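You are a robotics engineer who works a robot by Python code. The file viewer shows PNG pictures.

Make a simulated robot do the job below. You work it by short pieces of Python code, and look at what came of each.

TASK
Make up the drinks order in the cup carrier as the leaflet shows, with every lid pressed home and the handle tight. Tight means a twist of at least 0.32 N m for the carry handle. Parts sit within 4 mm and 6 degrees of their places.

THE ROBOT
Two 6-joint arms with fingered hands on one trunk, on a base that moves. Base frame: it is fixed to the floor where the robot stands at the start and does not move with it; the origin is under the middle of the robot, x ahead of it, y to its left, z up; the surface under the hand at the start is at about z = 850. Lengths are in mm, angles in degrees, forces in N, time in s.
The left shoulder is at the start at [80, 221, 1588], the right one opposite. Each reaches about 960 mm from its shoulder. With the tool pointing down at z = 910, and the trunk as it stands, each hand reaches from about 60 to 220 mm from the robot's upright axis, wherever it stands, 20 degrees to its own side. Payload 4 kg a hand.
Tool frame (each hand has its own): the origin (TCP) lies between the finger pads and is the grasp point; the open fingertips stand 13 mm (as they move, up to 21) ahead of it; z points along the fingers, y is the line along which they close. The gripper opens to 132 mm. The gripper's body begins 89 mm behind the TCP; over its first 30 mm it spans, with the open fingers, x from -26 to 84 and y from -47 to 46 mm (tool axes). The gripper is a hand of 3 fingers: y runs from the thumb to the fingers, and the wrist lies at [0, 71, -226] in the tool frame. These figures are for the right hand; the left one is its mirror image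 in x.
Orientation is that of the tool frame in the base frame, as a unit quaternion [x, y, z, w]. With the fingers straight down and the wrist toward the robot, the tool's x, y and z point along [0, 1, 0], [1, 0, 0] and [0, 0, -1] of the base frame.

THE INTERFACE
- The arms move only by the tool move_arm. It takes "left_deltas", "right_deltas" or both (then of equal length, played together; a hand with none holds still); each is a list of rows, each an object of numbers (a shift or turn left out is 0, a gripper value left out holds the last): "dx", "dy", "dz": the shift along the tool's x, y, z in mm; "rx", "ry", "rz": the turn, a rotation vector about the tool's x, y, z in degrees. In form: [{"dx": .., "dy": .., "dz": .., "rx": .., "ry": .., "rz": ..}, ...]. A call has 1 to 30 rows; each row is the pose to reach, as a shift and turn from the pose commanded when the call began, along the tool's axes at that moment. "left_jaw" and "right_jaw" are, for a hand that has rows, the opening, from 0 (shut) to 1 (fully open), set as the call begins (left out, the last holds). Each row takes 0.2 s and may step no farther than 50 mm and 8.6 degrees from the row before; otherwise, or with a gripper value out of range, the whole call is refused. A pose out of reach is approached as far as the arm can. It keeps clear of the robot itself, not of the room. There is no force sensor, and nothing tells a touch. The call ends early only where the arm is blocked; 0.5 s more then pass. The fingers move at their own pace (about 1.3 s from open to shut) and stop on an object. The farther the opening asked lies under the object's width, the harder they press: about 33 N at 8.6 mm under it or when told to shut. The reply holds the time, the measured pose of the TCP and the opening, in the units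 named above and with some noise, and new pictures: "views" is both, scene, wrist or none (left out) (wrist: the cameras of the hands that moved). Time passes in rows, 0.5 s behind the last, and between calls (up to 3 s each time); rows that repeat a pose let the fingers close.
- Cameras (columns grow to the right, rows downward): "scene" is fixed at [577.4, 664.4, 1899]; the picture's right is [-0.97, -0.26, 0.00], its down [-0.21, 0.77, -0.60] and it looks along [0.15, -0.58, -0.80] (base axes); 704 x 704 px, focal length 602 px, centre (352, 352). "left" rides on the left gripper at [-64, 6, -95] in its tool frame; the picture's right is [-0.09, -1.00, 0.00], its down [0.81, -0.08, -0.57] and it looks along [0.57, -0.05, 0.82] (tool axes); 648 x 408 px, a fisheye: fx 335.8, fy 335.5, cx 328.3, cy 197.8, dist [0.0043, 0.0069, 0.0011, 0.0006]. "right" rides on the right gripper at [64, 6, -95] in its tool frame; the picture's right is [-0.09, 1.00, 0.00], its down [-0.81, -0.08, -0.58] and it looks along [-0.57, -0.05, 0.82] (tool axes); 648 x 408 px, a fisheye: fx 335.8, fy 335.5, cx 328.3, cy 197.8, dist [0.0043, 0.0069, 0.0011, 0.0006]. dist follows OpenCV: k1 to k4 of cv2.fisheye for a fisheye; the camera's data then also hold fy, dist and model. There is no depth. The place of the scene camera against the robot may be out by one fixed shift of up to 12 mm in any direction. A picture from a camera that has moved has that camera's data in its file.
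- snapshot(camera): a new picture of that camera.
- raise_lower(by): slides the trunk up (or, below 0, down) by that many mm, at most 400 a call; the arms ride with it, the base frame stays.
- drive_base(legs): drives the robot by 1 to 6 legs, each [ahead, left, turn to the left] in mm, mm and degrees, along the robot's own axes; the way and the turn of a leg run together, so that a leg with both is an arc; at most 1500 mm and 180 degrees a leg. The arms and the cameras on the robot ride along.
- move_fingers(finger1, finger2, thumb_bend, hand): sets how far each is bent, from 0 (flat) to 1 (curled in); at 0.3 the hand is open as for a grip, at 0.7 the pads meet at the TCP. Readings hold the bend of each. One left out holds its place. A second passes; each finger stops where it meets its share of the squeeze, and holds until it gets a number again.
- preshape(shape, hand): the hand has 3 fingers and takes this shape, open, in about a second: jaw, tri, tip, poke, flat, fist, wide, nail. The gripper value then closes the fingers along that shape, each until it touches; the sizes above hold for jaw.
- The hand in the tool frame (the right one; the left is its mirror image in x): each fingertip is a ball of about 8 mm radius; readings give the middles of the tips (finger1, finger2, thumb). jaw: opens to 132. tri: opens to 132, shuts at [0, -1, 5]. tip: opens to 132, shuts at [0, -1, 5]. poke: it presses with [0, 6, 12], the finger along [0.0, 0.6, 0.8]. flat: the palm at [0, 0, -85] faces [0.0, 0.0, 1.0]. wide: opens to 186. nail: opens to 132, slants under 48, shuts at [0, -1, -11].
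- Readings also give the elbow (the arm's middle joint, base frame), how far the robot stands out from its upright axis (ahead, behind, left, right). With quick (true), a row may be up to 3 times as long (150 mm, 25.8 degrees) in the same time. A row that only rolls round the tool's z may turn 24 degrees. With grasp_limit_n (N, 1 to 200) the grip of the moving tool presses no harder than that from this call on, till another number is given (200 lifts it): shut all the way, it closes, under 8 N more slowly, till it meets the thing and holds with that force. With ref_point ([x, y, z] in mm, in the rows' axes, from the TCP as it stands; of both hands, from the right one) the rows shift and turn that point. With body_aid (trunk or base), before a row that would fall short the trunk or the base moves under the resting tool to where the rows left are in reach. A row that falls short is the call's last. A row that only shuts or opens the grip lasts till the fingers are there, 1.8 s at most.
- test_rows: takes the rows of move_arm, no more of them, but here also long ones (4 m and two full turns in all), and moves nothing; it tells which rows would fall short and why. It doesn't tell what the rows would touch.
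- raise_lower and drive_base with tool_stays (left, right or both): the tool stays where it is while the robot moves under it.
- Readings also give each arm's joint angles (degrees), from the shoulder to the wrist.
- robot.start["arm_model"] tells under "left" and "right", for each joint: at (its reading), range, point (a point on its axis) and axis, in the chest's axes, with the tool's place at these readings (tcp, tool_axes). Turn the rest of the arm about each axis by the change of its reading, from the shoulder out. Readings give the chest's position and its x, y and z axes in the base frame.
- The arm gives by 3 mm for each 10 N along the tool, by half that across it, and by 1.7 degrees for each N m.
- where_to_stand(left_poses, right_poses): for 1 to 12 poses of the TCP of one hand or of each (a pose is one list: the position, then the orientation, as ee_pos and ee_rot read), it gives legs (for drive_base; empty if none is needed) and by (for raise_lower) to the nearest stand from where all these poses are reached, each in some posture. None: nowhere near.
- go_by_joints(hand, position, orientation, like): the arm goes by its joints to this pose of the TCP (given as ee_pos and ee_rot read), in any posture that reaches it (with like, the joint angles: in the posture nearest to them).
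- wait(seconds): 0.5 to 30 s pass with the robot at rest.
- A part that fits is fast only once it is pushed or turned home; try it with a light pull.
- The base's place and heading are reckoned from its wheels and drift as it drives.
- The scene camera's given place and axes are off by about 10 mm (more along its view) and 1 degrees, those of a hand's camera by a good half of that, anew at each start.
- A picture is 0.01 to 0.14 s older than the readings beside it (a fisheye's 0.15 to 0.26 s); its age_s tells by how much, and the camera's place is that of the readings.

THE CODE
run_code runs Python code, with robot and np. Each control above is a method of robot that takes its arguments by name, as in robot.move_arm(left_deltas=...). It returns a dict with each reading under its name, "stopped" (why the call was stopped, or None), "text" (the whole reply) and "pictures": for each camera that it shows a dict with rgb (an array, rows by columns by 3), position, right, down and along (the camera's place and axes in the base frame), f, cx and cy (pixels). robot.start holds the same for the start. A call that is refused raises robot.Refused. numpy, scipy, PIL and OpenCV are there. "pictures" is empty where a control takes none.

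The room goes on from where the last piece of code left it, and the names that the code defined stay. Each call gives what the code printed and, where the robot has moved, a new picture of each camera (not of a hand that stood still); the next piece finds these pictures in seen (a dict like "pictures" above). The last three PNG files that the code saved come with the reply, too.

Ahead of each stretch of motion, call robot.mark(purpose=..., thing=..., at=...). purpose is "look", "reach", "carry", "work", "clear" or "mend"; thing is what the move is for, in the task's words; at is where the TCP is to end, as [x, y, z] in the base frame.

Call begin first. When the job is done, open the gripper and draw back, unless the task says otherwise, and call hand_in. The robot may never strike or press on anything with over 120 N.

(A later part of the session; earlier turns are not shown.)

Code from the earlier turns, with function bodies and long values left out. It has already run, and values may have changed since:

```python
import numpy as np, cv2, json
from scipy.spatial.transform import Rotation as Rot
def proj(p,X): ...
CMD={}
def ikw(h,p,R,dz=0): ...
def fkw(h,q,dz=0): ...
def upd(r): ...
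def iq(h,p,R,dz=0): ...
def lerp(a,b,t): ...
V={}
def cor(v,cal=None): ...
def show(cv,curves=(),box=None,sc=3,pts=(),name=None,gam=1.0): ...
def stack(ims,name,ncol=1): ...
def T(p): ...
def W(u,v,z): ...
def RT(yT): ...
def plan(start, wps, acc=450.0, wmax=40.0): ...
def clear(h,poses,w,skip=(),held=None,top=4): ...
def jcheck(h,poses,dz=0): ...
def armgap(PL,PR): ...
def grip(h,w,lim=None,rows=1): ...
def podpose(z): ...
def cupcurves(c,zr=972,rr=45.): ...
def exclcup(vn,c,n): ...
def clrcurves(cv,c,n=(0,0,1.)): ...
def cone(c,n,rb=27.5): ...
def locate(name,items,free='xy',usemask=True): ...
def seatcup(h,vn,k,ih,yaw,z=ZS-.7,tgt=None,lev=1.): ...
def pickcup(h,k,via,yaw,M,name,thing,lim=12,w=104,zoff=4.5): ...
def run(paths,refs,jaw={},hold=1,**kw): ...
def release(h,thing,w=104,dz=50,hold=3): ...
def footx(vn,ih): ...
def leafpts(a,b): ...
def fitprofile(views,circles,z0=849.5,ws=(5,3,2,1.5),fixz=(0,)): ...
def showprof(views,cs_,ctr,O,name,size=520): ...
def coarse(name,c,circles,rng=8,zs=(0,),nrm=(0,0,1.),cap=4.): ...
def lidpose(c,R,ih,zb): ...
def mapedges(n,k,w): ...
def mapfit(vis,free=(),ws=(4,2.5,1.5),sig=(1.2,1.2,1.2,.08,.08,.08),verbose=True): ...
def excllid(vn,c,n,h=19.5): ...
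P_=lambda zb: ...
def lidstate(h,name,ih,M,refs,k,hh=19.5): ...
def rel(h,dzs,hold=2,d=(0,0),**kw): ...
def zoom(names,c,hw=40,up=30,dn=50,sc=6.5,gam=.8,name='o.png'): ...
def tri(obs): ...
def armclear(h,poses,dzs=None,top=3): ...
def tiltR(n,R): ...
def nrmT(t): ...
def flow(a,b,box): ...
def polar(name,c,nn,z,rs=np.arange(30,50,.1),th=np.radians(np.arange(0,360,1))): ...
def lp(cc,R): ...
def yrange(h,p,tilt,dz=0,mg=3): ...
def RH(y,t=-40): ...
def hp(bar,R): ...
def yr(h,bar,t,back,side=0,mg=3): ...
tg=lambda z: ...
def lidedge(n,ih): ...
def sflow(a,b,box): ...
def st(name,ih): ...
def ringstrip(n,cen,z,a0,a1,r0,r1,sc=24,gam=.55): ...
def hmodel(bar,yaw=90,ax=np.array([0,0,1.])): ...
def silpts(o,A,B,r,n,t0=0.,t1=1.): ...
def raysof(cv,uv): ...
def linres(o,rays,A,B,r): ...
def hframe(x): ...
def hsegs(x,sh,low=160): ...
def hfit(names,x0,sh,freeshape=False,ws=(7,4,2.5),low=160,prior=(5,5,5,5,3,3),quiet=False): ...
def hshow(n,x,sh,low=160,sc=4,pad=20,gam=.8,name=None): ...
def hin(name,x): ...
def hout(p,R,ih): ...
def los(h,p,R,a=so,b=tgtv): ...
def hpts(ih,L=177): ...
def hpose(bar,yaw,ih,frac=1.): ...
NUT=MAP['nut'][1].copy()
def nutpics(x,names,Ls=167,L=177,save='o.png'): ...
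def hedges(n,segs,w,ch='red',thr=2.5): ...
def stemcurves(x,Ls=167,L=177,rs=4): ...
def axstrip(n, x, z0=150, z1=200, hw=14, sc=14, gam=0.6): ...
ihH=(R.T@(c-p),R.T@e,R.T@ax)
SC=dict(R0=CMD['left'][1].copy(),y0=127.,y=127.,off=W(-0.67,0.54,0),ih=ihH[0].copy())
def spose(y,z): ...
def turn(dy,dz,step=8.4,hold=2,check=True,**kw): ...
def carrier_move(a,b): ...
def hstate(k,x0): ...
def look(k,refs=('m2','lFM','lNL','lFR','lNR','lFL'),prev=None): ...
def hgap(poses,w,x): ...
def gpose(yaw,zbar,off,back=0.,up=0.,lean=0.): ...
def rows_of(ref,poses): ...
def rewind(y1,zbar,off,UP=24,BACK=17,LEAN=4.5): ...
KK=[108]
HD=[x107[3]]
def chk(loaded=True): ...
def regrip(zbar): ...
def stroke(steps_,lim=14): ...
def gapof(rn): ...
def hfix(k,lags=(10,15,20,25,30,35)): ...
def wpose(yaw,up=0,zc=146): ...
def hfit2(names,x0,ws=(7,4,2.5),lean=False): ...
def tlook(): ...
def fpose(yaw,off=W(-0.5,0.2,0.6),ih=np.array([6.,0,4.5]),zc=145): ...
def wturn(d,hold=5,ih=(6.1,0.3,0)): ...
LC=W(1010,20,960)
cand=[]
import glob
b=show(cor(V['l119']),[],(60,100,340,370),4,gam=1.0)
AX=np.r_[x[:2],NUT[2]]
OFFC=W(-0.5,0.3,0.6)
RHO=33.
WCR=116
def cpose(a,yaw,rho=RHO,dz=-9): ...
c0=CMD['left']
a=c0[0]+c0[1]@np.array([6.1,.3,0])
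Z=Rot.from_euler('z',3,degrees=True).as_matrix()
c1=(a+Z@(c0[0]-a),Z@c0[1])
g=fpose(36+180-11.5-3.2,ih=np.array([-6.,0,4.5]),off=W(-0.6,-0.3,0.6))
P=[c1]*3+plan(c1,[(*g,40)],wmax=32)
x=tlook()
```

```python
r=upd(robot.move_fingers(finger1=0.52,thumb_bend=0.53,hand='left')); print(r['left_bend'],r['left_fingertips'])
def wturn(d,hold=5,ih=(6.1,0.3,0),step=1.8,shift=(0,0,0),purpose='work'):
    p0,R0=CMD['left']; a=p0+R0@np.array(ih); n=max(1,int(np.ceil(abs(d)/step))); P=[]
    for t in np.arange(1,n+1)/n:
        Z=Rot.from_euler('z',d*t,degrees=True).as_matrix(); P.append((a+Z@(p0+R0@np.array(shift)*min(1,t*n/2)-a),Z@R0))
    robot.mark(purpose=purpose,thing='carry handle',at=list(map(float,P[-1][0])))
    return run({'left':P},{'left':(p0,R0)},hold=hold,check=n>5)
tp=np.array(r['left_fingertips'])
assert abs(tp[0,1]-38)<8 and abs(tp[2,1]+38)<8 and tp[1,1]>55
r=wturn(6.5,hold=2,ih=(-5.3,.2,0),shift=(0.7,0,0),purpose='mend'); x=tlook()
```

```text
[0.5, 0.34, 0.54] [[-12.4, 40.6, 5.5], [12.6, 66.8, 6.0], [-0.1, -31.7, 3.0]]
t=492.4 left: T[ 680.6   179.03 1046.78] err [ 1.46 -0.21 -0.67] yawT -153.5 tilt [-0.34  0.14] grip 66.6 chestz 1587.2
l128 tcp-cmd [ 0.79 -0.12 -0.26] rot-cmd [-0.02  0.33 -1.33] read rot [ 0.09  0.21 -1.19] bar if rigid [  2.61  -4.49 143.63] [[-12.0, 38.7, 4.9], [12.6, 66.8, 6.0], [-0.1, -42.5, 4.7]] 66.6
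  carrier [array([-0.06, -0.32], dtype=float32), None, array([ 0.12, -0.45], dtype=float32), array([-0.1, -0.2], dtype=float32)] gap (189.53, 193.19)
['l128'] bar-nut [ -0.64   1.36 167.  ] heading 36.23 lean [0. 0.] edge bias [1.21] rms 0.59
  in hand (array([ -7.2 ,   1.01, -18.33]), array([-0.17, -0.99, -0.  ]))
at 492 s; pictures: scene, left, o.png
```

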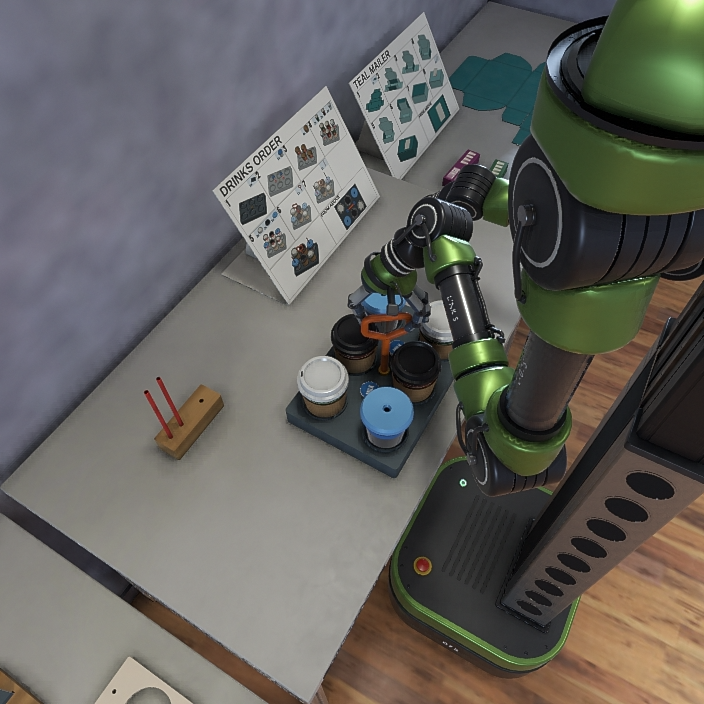

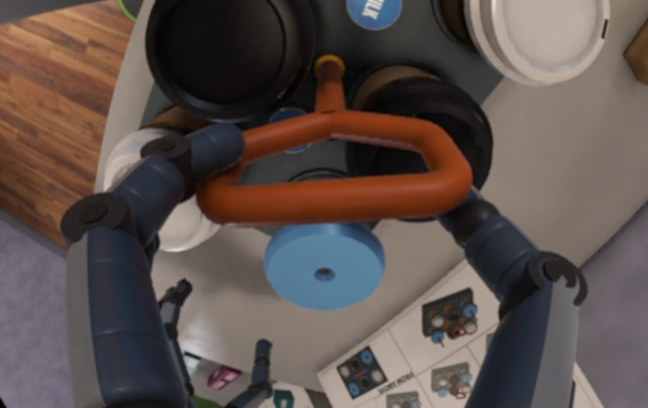

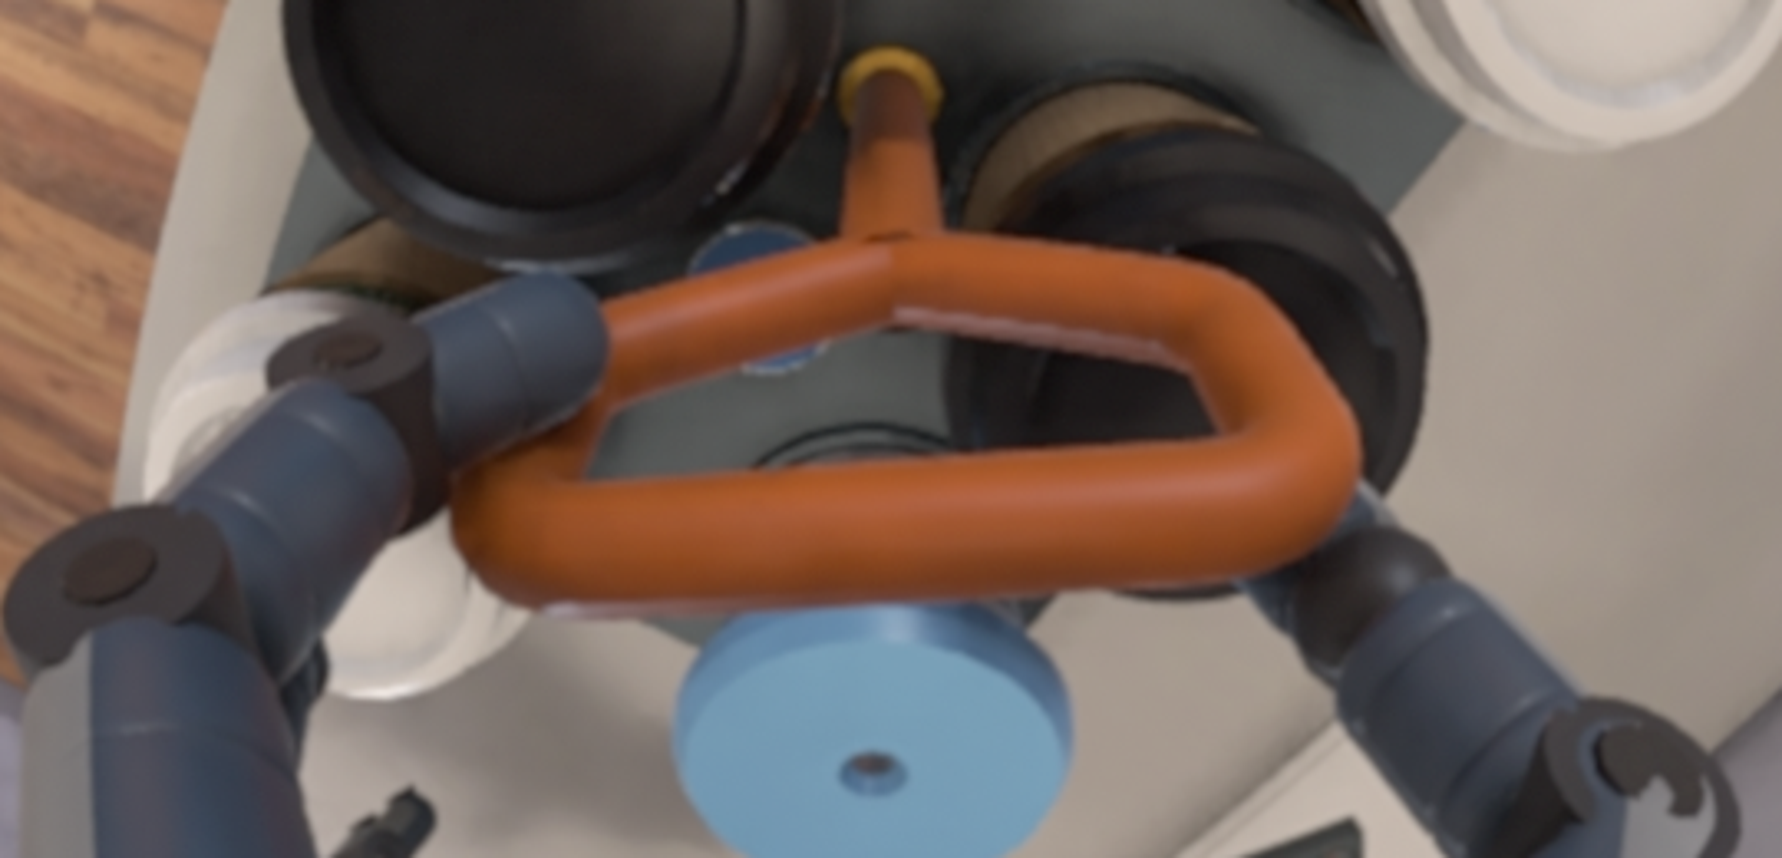

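```python
r=wturn(1.5,hold=3,ih=(-6.5,.6,0),purpose='mend'); x=tlook()
```

```text
t=493.3 left: T[ 680.17  178.96 1046.05] err [ 0.9  -0.38 -1.4 ] yawT -151.8 tilt [-0.31  0.23] grip 65.8 chestz 1587.3
l129 tcp-cmd [ 0.35 -0.36 -0.2 ] rot-cmd [ 0.04  0.24 -1.3 ] read rot [ 0.09  0.21 -1.23] bar if rigid [  2.31  -4.66 143.68] [[-12.0, 38.7, 4.9], [12.6, 66.8, 6.0], [-0.1, -42.5, 4.7]] 65.8
  carrier [array([-0.08, -0.28], dtype=float32), None, array([ 0.13, -0.44], dtype=float32), array([-0.11, -0.19], dtype=float32)] gap (189.96, 193.33)
['l129'] bar-nut [ -0.62   1.2  167.  ] heading 37.79 lean [0. 0.] edge bias [1.26] rms 0.48
  in hand (array([ -7.06,   0.5 , -18.28]), array([-0.17, -0.99, -0.  ]))
at 493 s; pictures: scene, o.png
```

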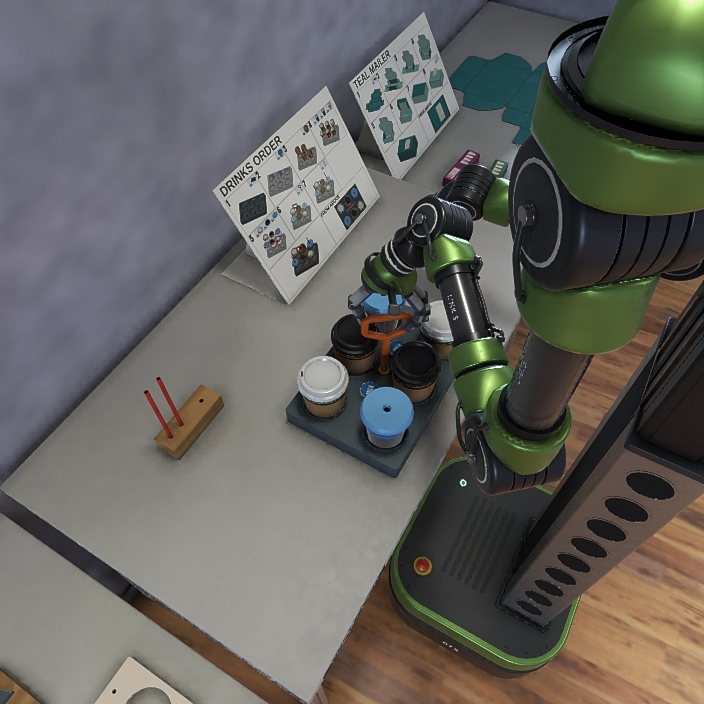

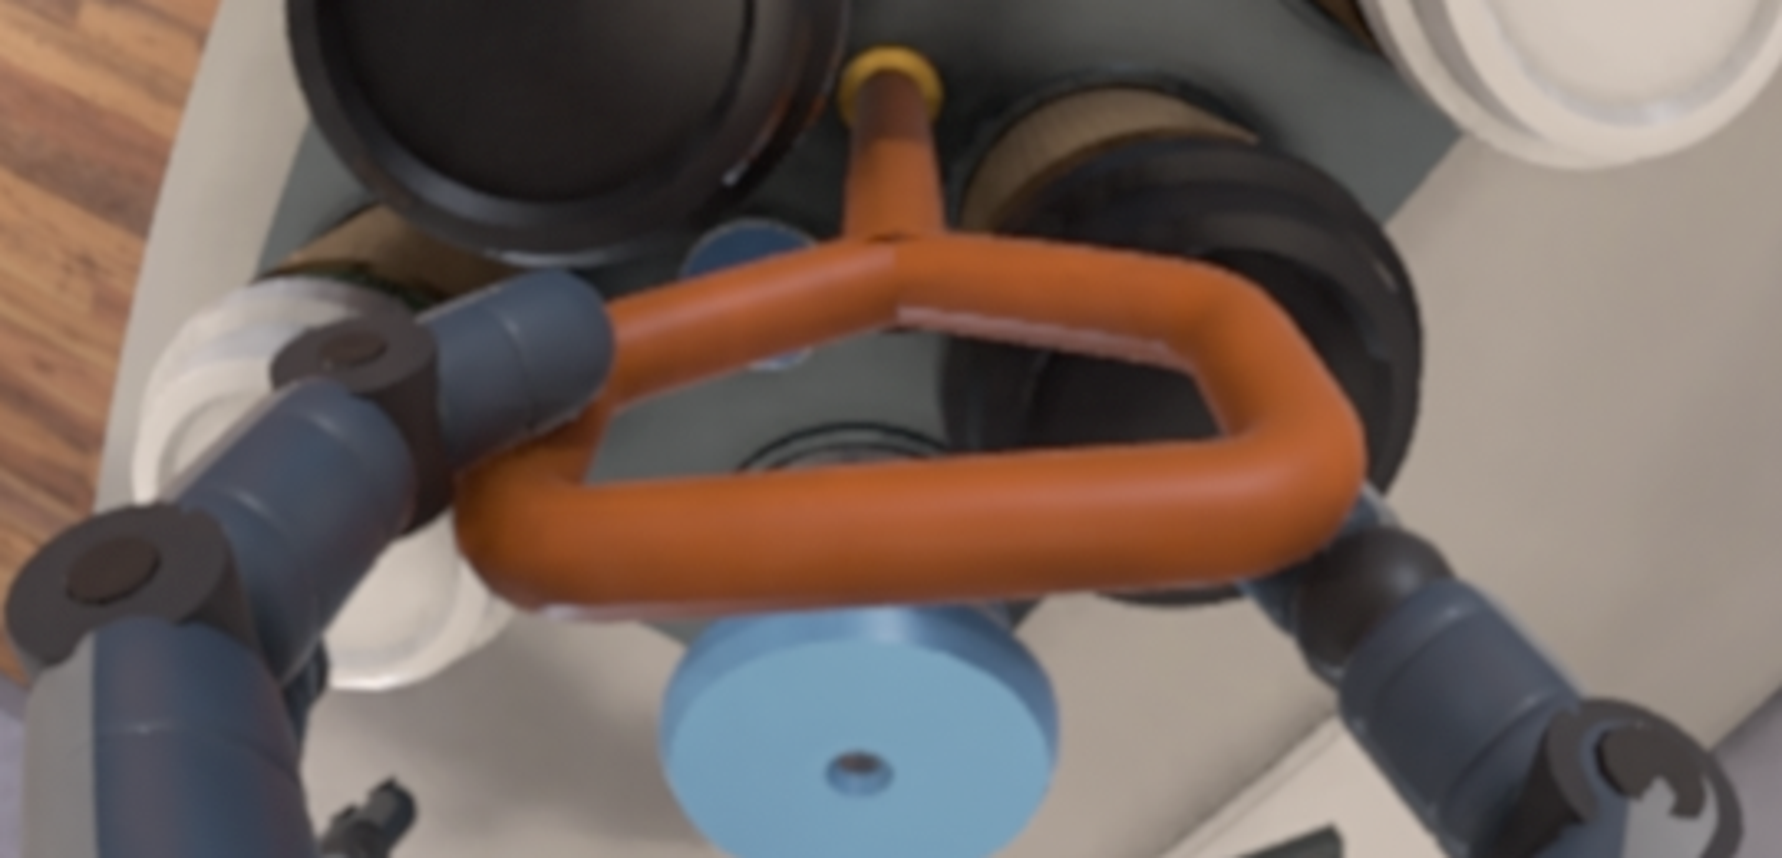

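```python
r=wturn(26,hold=2,ih=(-6.5,.6,0),step=4.4,purpose='mend'); x=tlook()
```

```text
t=495.3 left: T[ 681.46  181.32 1046.57] err [ 0.2  -0.19 -0.88] yawT -124.9 tilt [-0.01 -0.1 ] grip 63.4 chestz 1587.3
l130 tcp-cmd [0.13 0.56 0.12] rot-cmd [-0.14 -0.03 -0.58] read rot [ 0.    0.   -0.35] bar if rigid [  4.12  -1.93 144.  ] [[-12.0, 36.7, 6.2], [12.6, 66.8, 6.0], [0.1, -41.4, 3.1]] 63.4
  carrier [array([-0.03, -0.27], dtype=float32), None, array([ 0.12, -0.41], dtype=float32), array([-0.1 , -0.19], dtype=float32)] gap (189.11, 193.11)
['l130'] bar-nut [ -0.9   0.7 167. ] heading 41.85 lean [0. 0.] edge bias [1.02] rms 0.88
  in hand (array([ -6.03,   1.38, -17.99]), array([ 0.22, -0.97, -0.  ]))
at 495 s; pictures: scene, left, o.png
```

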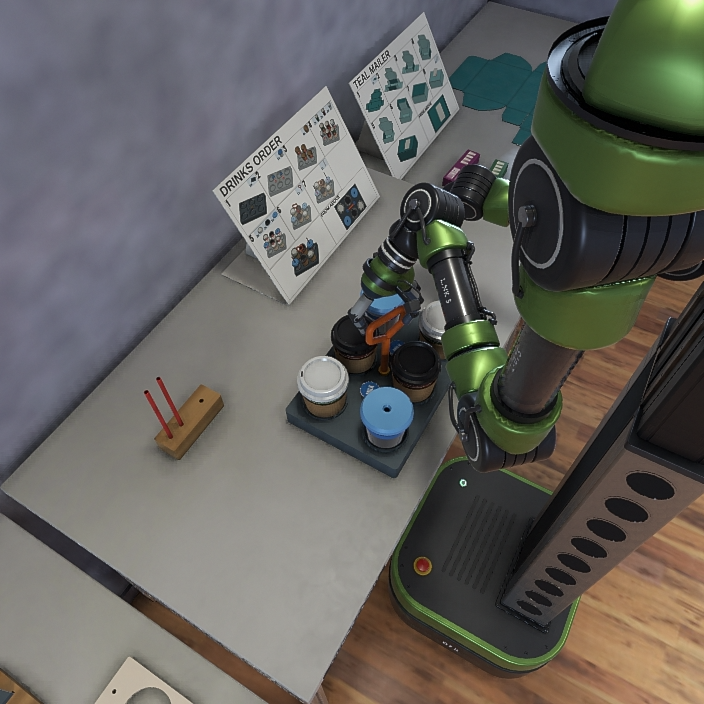

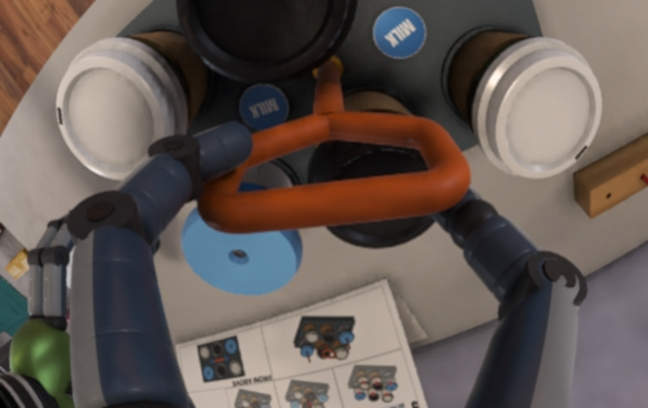

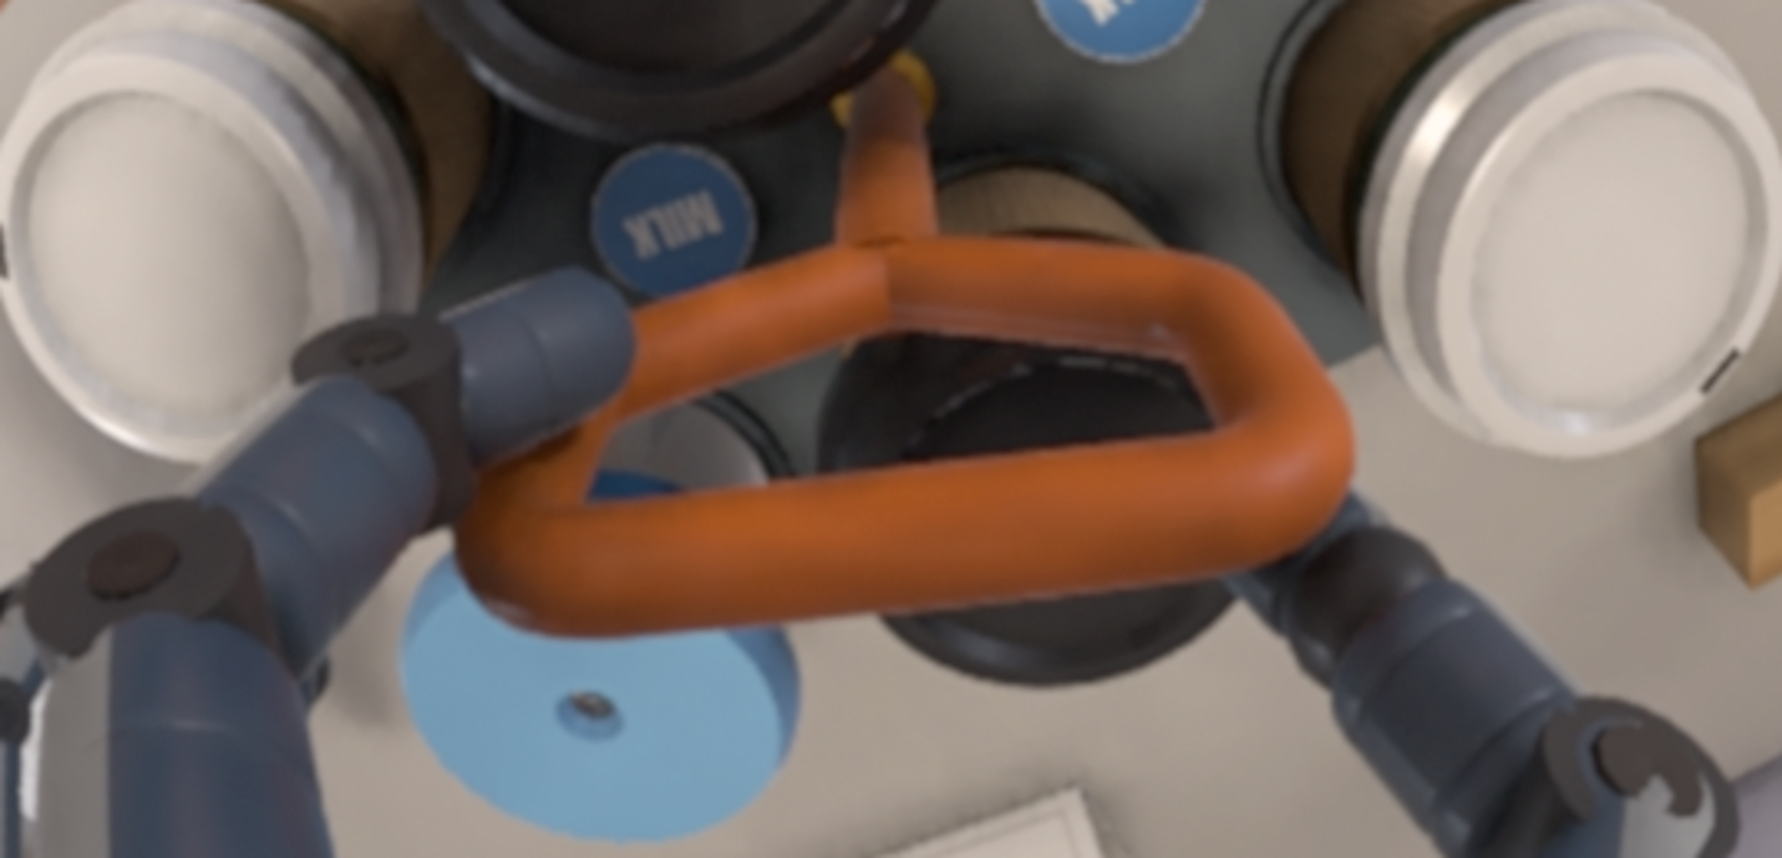

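```python
x=hfit2(['l130'],np.r_[NUT+[0,0,167],66.5,0,0]); HD[0]=x[3]
c0=CMD['left']; a0=HD[0]-26-15
Pa=[c0]*2+plan(c0,[(*cpose(a0,-143),70)],acc=300,wmax=30)
aa=a0+np.cumsum([8,16,24,28,28,28,24,16,8]); yy=np.linspace(-143,-156,len(aa)+1)[1:]
Pb=[cpose(a,y) for a,y in zip(aa,yy)]
print(len(Pa),len(Pb),jcheck('left',Pa+Pb),armgap(Pa+Pb,[CMD['right']]),clear('left',Pa+Pb,WCR))
print(hgap([(p+OFFC,R) for p,R in Pa[2:]],WCR,x))
def lagof(a,yaw,sgn):
    p,R=cpose(a,yaw)
    for l in np.arange(45,10,-1.):
        if hgap([(p+OFFC,R)]*2,WCR,np.r_[AX+[0,0,167],a+sgn*l,0,0])[1]<=0: return l
print([lagof(a,-156,1) for a in range(0,360,45)])
robot.mark(purpose='mend',thing='carry handle',at=list(map(float,Pb[-1][0])))
r=run({'left':Pa+Pb},{'left':c0},jaw={'left':WCR},hold=2)
CR=dict(a=aa[-1],yaw=-156)
def clook(guess,zb=167):
    k=KK[0]; KK[0]+=1; look(k,prev='r%d'%(k+99)); ln,sn='l%d'%k,'s%d'%(k+100)
    x=hfit2([ln,sn],np.r_[NUT+[0,0,zb],guess,0,0]); HD[0]=x[3]; return x
x=clook(CR['a']+26,167.6)
```

```text
['l130'] bar-nut [ -0.87   0.73 167.  ] heading 67.43 lean [0. 0.] edge bias [1.28] rms 0.43
8 9 margin 4 maxstep 3 elbow z 1211 q [ -66.  -12.    0.  121.  -41. -104. -102.] 78 {'cNM': 51, 'cFM': 51, 'cNR': 53, 'cFL': 54}
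(array([11.4, 10.1,  6.3,  6.4,  6.4,  6.5]), np.float64(6.0))
[np.float64(26.0), np.float64(27.0), np.float64(27.0), np.float64(27.0), np.float64(25.0), np.float64(24.0), np.float64(24.0), np.float64(24.0)]
t=500.1 left: T[ 585.18  143.03 1059.8 ] err [-0.51  0.18 -0.15] yawT -155.8 tilt [-0.08  0.05] grip 115.7 chestz 1587.2
l131 tcp-cmd [-2.26  0.48  1.13] rot-cmd [ 0.04 -0.03  0.06] read rot [0.15 0.05 0.08] bar if rigid [-93.85 -40.26 157.51] [[-11.5, 65.9, 5.2], [11.3, 66.2, 6.6], [-0.4, -64.0, 5.4]] 115.7
  carrier [array([-0.05, -0.27], dtype=float32), None, array([ 0.1, -0.4], dtype=float32), array([-0.07, -0.2 ], dtype=float32)] gap (192.47, 193.33)
['l131', 's231'] bar-nut [ -0.88   0.67 167.6 ] heading 225.78 lean [0. 0.] edge bias [0.66 0.09] rms 0.39
at 500 s; pictures: scene, left, o.png
```

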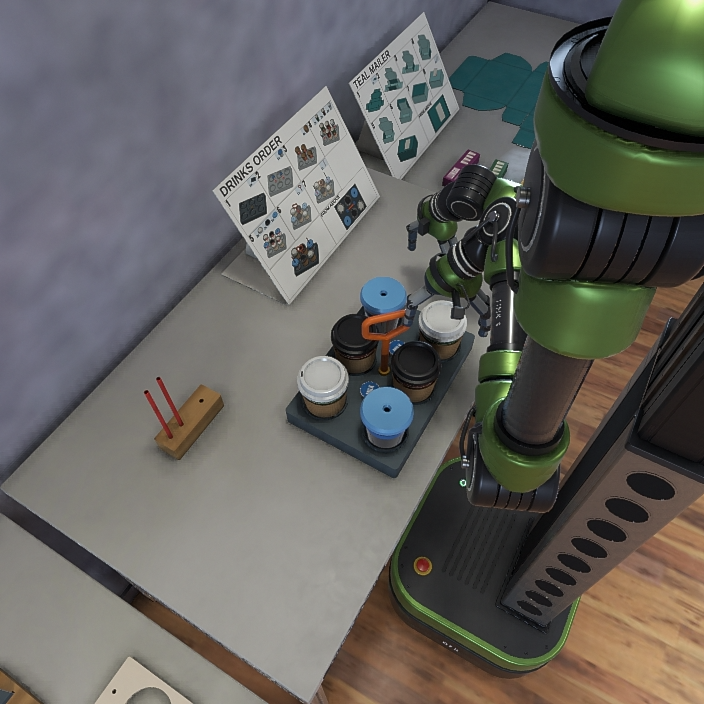

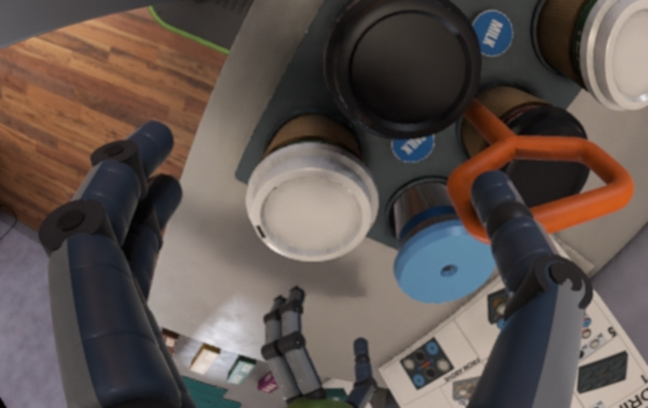

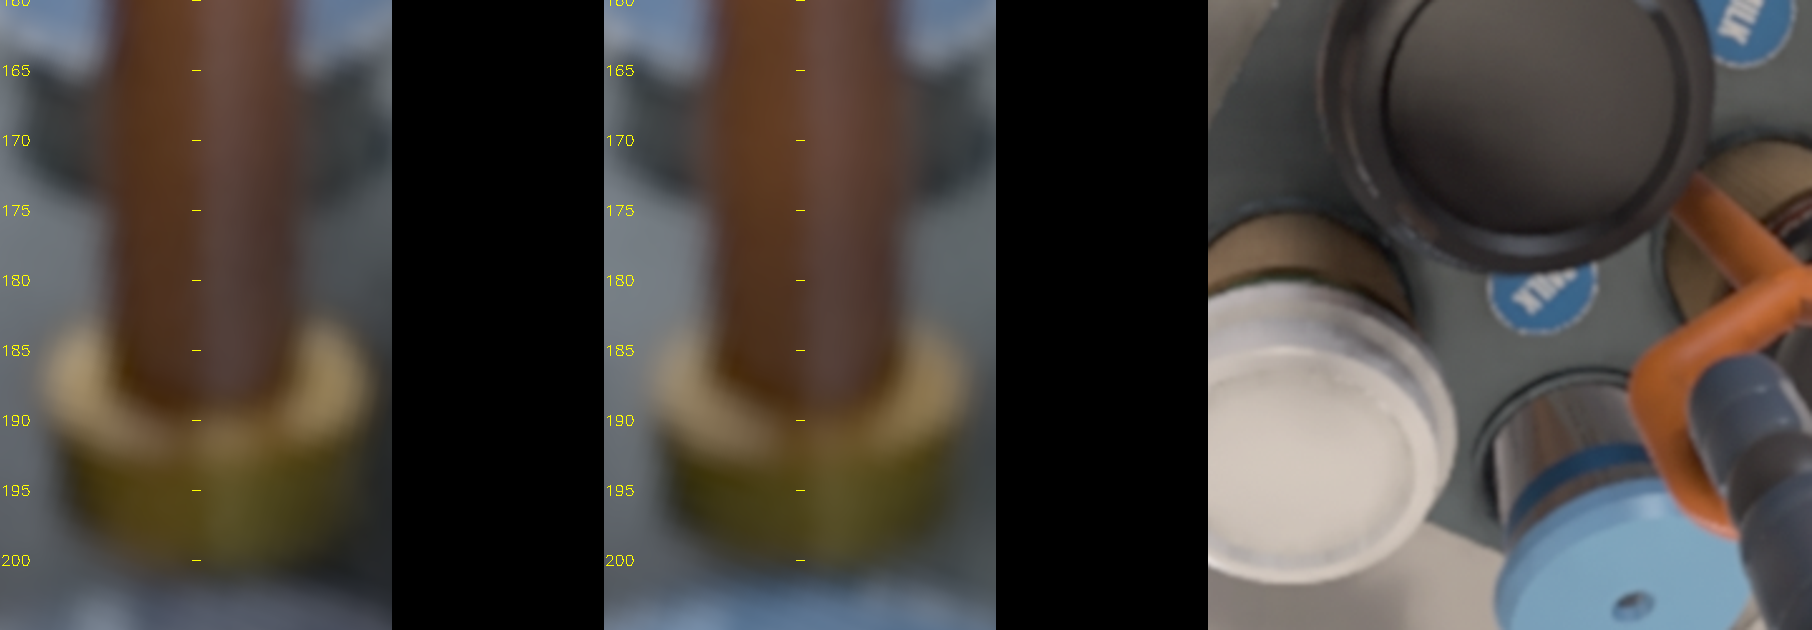

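```python
def crank(da,yaw1,z0,z1,vmax=31.,hold=1,purpose='mend'):
    n=int(np.ceil(abs(da)/vmax))+2; w=np.ones(n); w[[0,-1]]=1/3; w[[1,-2]]=2/3; f=np.cumsum(w)/w.sum()
    P=[cpose(CR['a']+da*t,CR['yaw']+(yaw1-CR['yaw'])*t,dz=-9+z0+(z1-z0)*t) for t in f]
    print(len(P),jcheck('left',P),armgap(P,[CMD['right']]))
    robot.mark(purpose=purpose,thing='carry handle',at=list(map(float,P[-1][0])))
    r=run({'left':P},{'left':CMD['left']},hold=min(hold,30-len(P))); CR['a']+=da; CR['yaw']=yaw1; return r
r=crank(1029-CR['a'],-152,0,3.2)
x=clook(CR['a']+22,170.6)
```

```text
29 margin 9 maxstep 4 elbow z 1211 q [ -59.   -5.    0.  115.  -41. -103. -105.] 57
t=506.5 left: T[ 638.9   127.62 1062.67] err [ 0.86 -0.09 -0.48] yawT -151.9 tilt [-0.02  0.38] grip 115.3 chestz 1586.7
l132 tcp-cmd [-1.29 -0.57  0.4 ] rot-cmd [ 0.21 -0.03 -0.08] read rot [0.3  0.12 0.07] bar if rigid [-40.53 -56.47 159.98] [[-11.5, 65.9, 5.2], [11.3, 66.2, 6.6], [-0.4, -65.8, 4.5]] 115.3
  carrier [array([-0.04, -0.27], dtype=float32), None, array([ 0.12, -0.41], dtype=float32), array([-0.11, -0.22], dtype=float32)] gap (185.88, 193.11)
['l132', 's232'] bar-nut [  0.26   0.47 170.6 ] heading 1054.39 lean [0. 0.] edge bias [0.93 0.18] rms 0.63
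at 507 s; pictures: scene, left, o.png
```

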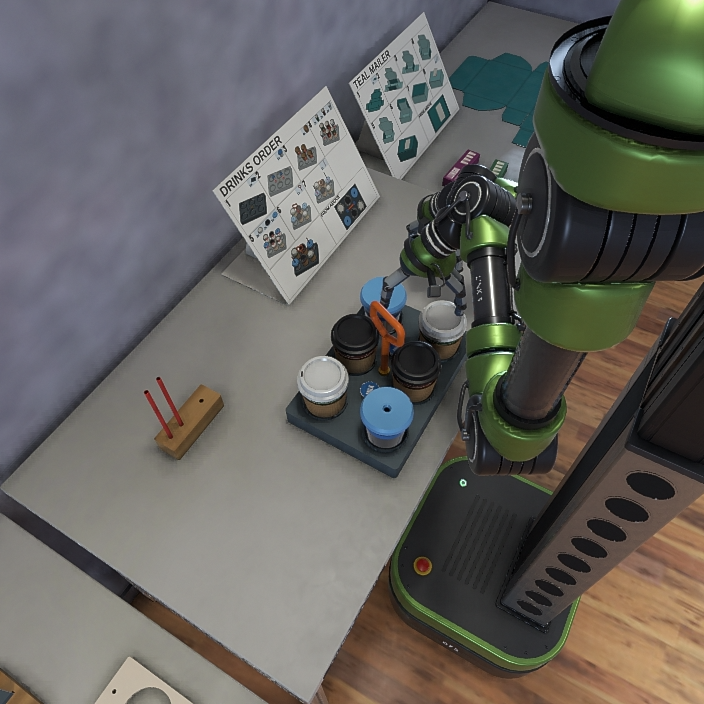

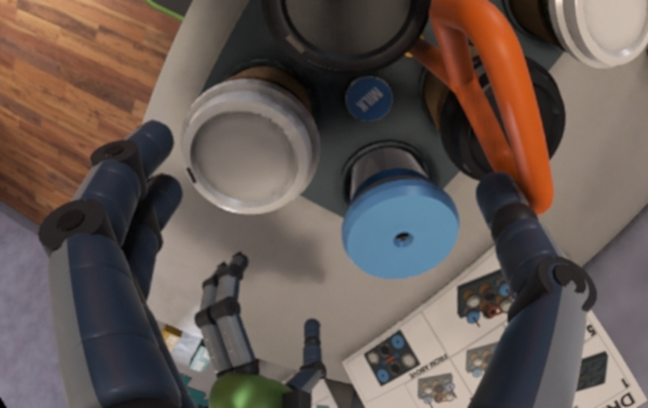

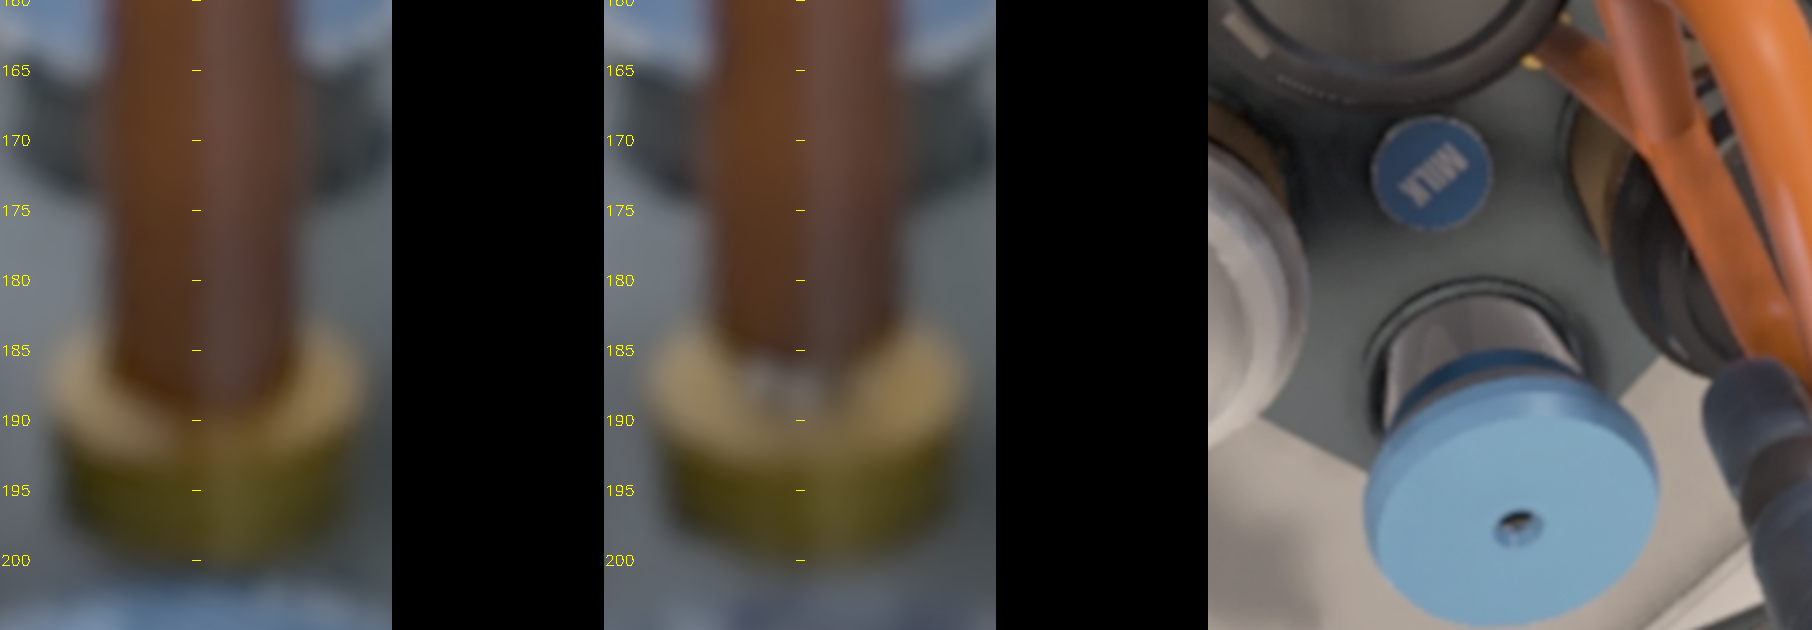

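```python
xc=x.copy(); c0=CMD['left']; NUT0=NUT.copy()
y1=((HD[0]-hout(*gpose(0,170,W(0,0,0)),ihH)[3])%180)-180; print(y1,hout(*gpose(0,170,W(0,0,0)),ihH)[3])
OFF=W(-0.9,0.6,0.6)+(NUT-AX)*.6
pre=gpose(y1,170.6,OFF,17,20,3); mid=gpose(y1,170.6,OFF,10,2); g=gpose(y1,170.6,OFF)
half=lerp(c0,pre,.3)
P=plan(c0,[(np.r_[half[0][:2],c0[0][2]+28],half[1],80,10),(*pre,80,6),(*mid,60,4),(*g,40)],acc=300,wmax=34)
ws=np.clip(116-(np.arange(len(P))+.5)*20,32,116)
print(len(P),jcheck('left',P),armgap(P,[CMD['right']]))
print([float(hgap([(p+OFF,R)]*2,w,xc)[1]) for (p,R),w in zip(P,ws)])
print([float(hgap([(p+OFF,R)]*2,min(116,w+25),xc)[1]) for (p,R),w in zip(P,ws)][:7])
```

```text
-114.28170579862206 88.67583150115082
13 margin 3 maxstep 5 elbow z 1210 q [ -21.   -6.    0.  116.   -2. -110.  -94.] 68
[0.7, 0.0, 0.3, 2.6, 2.3, 0.7, 4.8, 11.7, 17.3, 15.0, 11.3, 9.9, 9.7]
[-2.2, -8.7, -9.3, -5.6, -3.6, 1.6, 9.5]
at 507 s; pictures: none, as the robot has not moved
```

```python
pre=gpose(y1,170.6,OFF,17,24,4)
up=(c0[0]+W(-1,-3,32),c0[1])
P=plan(c0,[(*up,90,8),(*pre,90,6),(*mid,60,4),(*g,40)],acc=350,wmax=36)
ws=np.clip(116-(np.arange(len(P))+.5)*20,32,116)
ga=[float(hgap([(p+OFF,R)]*2,w,xc)[1]) for (p,R),w in zip(P,ws)]; gb=[float(hgap([(p+OFF,R)]*2,min(116,w+25),xc)[1]) for (p,R),w in zip(P,ws)][:8]
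print(len(P),jcheck('left',P),armgap(P,[CMD['right']]),ga,gb)
assert min(ga[1:])>3 and min(gb[1:])>0
robot.mark(purpose='mend',thing='carry handle',at=list(map(float,g[0])))
r=run({'left':P},{'left':c0},jaw={'left':32},hold=3); SC['y']=y1
x=clook(HD[0],170.6); ln='l%d'%(KK[0]-1); print(hin(ln,x))
print([sflow('l105',ln,b) for b in ((335,42,420,75),(305,225,345,265))])
```

```text
14 margin 3 maxstep 6 elbow z 1210 q [ -21.   -6.    0.  116.   -2. -110.  -94.] 65 [4.9, 18.0, 23.5, 20.2, 16.0, 9.9, 6.9, 9.2, 15.2, 19.8, 15.1, 11.4, 10.0, 9.7] [1.5, 9.2, 15.0, 11.4, 7.7, 3.2, 5.1, 11.5]
t=510.3 left: T[ 678.53  186.95 1071.19] err [ 0.56  0.06 -0.65] yawT -114.4 tilt [-14.51 -32.34] grip 30.6 chestz 1586.5
l133 tcp-cmd [-0.46  0.23  1.26] rot-cmd [ 0.13 -0.06 -0.13] read rot [ 0.34 -0.1  -0.02] bar if rigid [ -0.94   0.29 170.97] [[-11.6, 24.8, 5.5], [11.8, 22.8, 5.4], [-0.1, -24.9, 5.1]] 30.6
  carrier [array([-0.08, -0.45], dtype=float32), array([-6.16,  3.32], dtype=float32), None, array([0.52, 1.2 ], dtype=float32)] gap (185.81, 193.11)
['l133', 's233'] bar-nut [ -0.74   0.98 170.6 ] heading 1056.71 lean [0. 0.] edge bias [0.85 0.  ] rms 0.54
(array([-0.56, -0.21,  4.87]), array([ 1.  , -0.02, -0.01]), array([ 0.  ,  0.62, -0.79]))
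[(array([-1.72, -2.97], dtype=float32), 0.886), None]
at 510 s; pictures: scene, left, o.png
```

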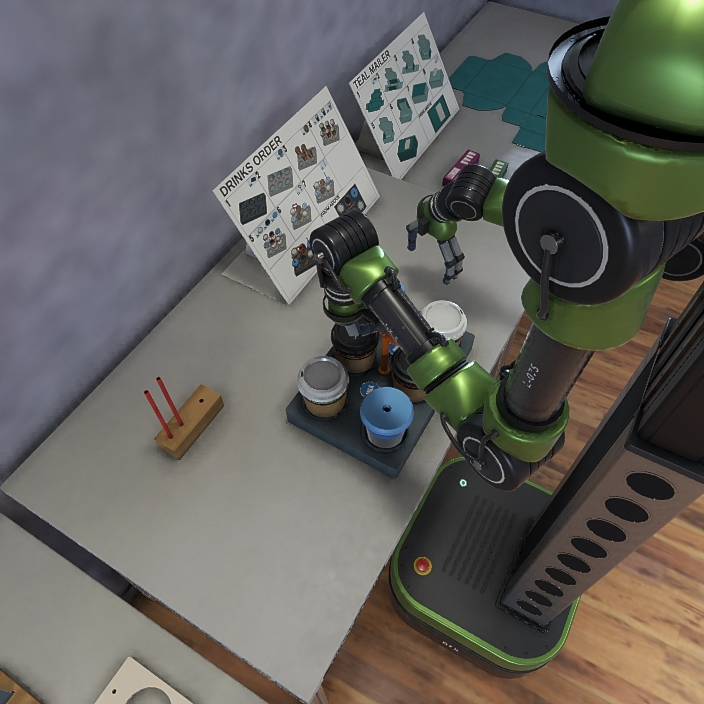

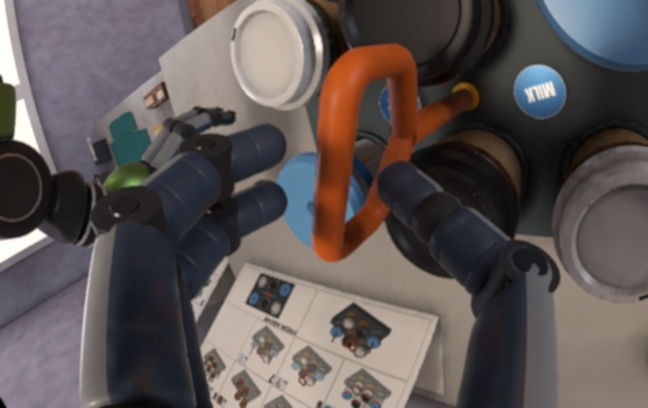

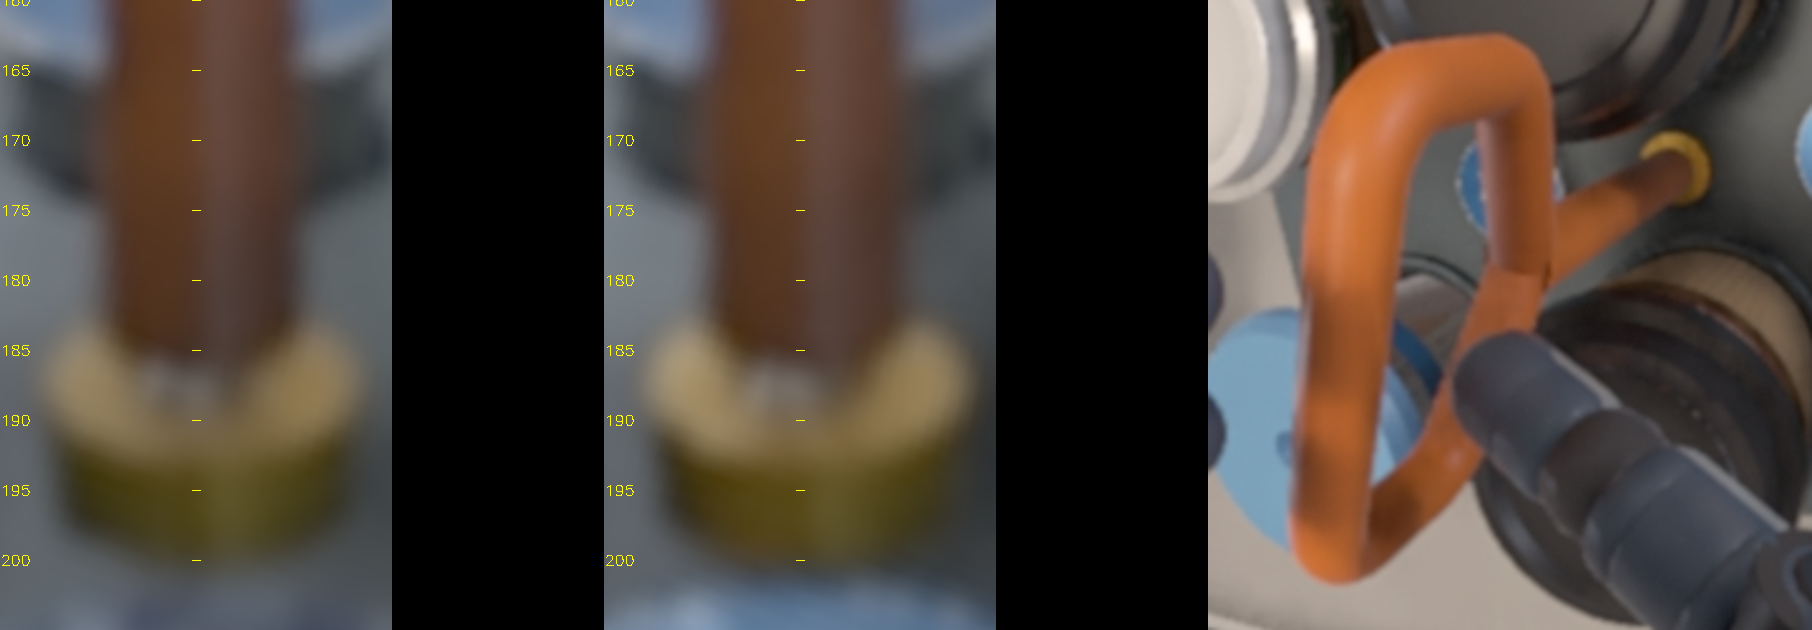

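```python
r=grip('left',0,14,rows=2)
SC['ih']=np.array([-0.3,0.1,4.7]); SC['off']=OFF*[1,1,0]
_mark=robot.mark
def turn(dy,dz,step=8.4,hold=2,check=True,purpose='work',**kw):
    c0=CMD['left']; n=int(np.ceil(abs(dy)/step))+1; w=np.ones(n); w[0]=w[-1]=.5; f=np.cumsum(w)/w.sum()
    e0=c0[0]-spose(SC['y'],c0[0][2])[0]
    P=[(lambda pr:(pr[0]+e0*max(0,1-3*t),pr[1]))(spose(SC['y']+dy*t,c0[0][2]+dz*t)) for t in f]
    print(len(P),jcheck('left',P),'gap',armgap(P,[CMD['right']]))
    robot.mark(purpose=purpose,thing='carry handle',at=list(map(float,P[-1][0])))
    r=run({'left':P},{'left':c0},hold=hold,check=check,**kw); SC['y']+=dy; return r
r=turn(0.5-SC['y'],2.6,hold=3,purpose='mend')
x=clook(90,172.5); ln='l%d'%(KK[0]-1); print(hin(ln,x))
```

```text
t 512.5 grip 8.8 tips [[-12.5, 12.4, 5.2], [11.4, 11.4, 5.2], [-0.3, -12.6, 4.1]] pos [ 678.11  186.98 1071.3 ] None
15 margin 4 maxstep 11 elbow z 1210 q [ -47.  -15.    0.  125.    1. -111.   48.] gap 92
t=516.1 left: T[ 673.55  182.08 1074.39] err [-0.27 -2.02 -0.05] yawT 0.4 tilt [35.4   0.35] grip 7.9 chestz 1586.5
l134 tcp-cmd [-0.42 -0.32  1.25] rot-cmd [0.17 0.29 0.05] read rot [ 0.05  0.2  -0.15] bar if rigid [  0.4   -0.38 173.56] [[-12.0, 10.4, 5.5], [12.7, 11.2, 4.4], [-0.3, -12.6, 4.1]] 7.9
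  carrier [array([-0.06, -0.28], dtype=float32), None, array([ 0.14, -0.41], dtype=float32), array([-0.09, -0.21], dtype=float32)] gap (184.02, 193.04)
['l134', 's234'] bar-nut [  0.36  -0.1  172.5 ] heading 89.13 lean [0. 0.] edge bias [ 0.68 -0.08] rms 0.77
(array([-0.18, -0.09,  5.83]), array([1.  , 0.02, 0.02]), array([ 0.01,  0.62, -0.79]))
at 516 s; pictures: scene, left, o.png
```

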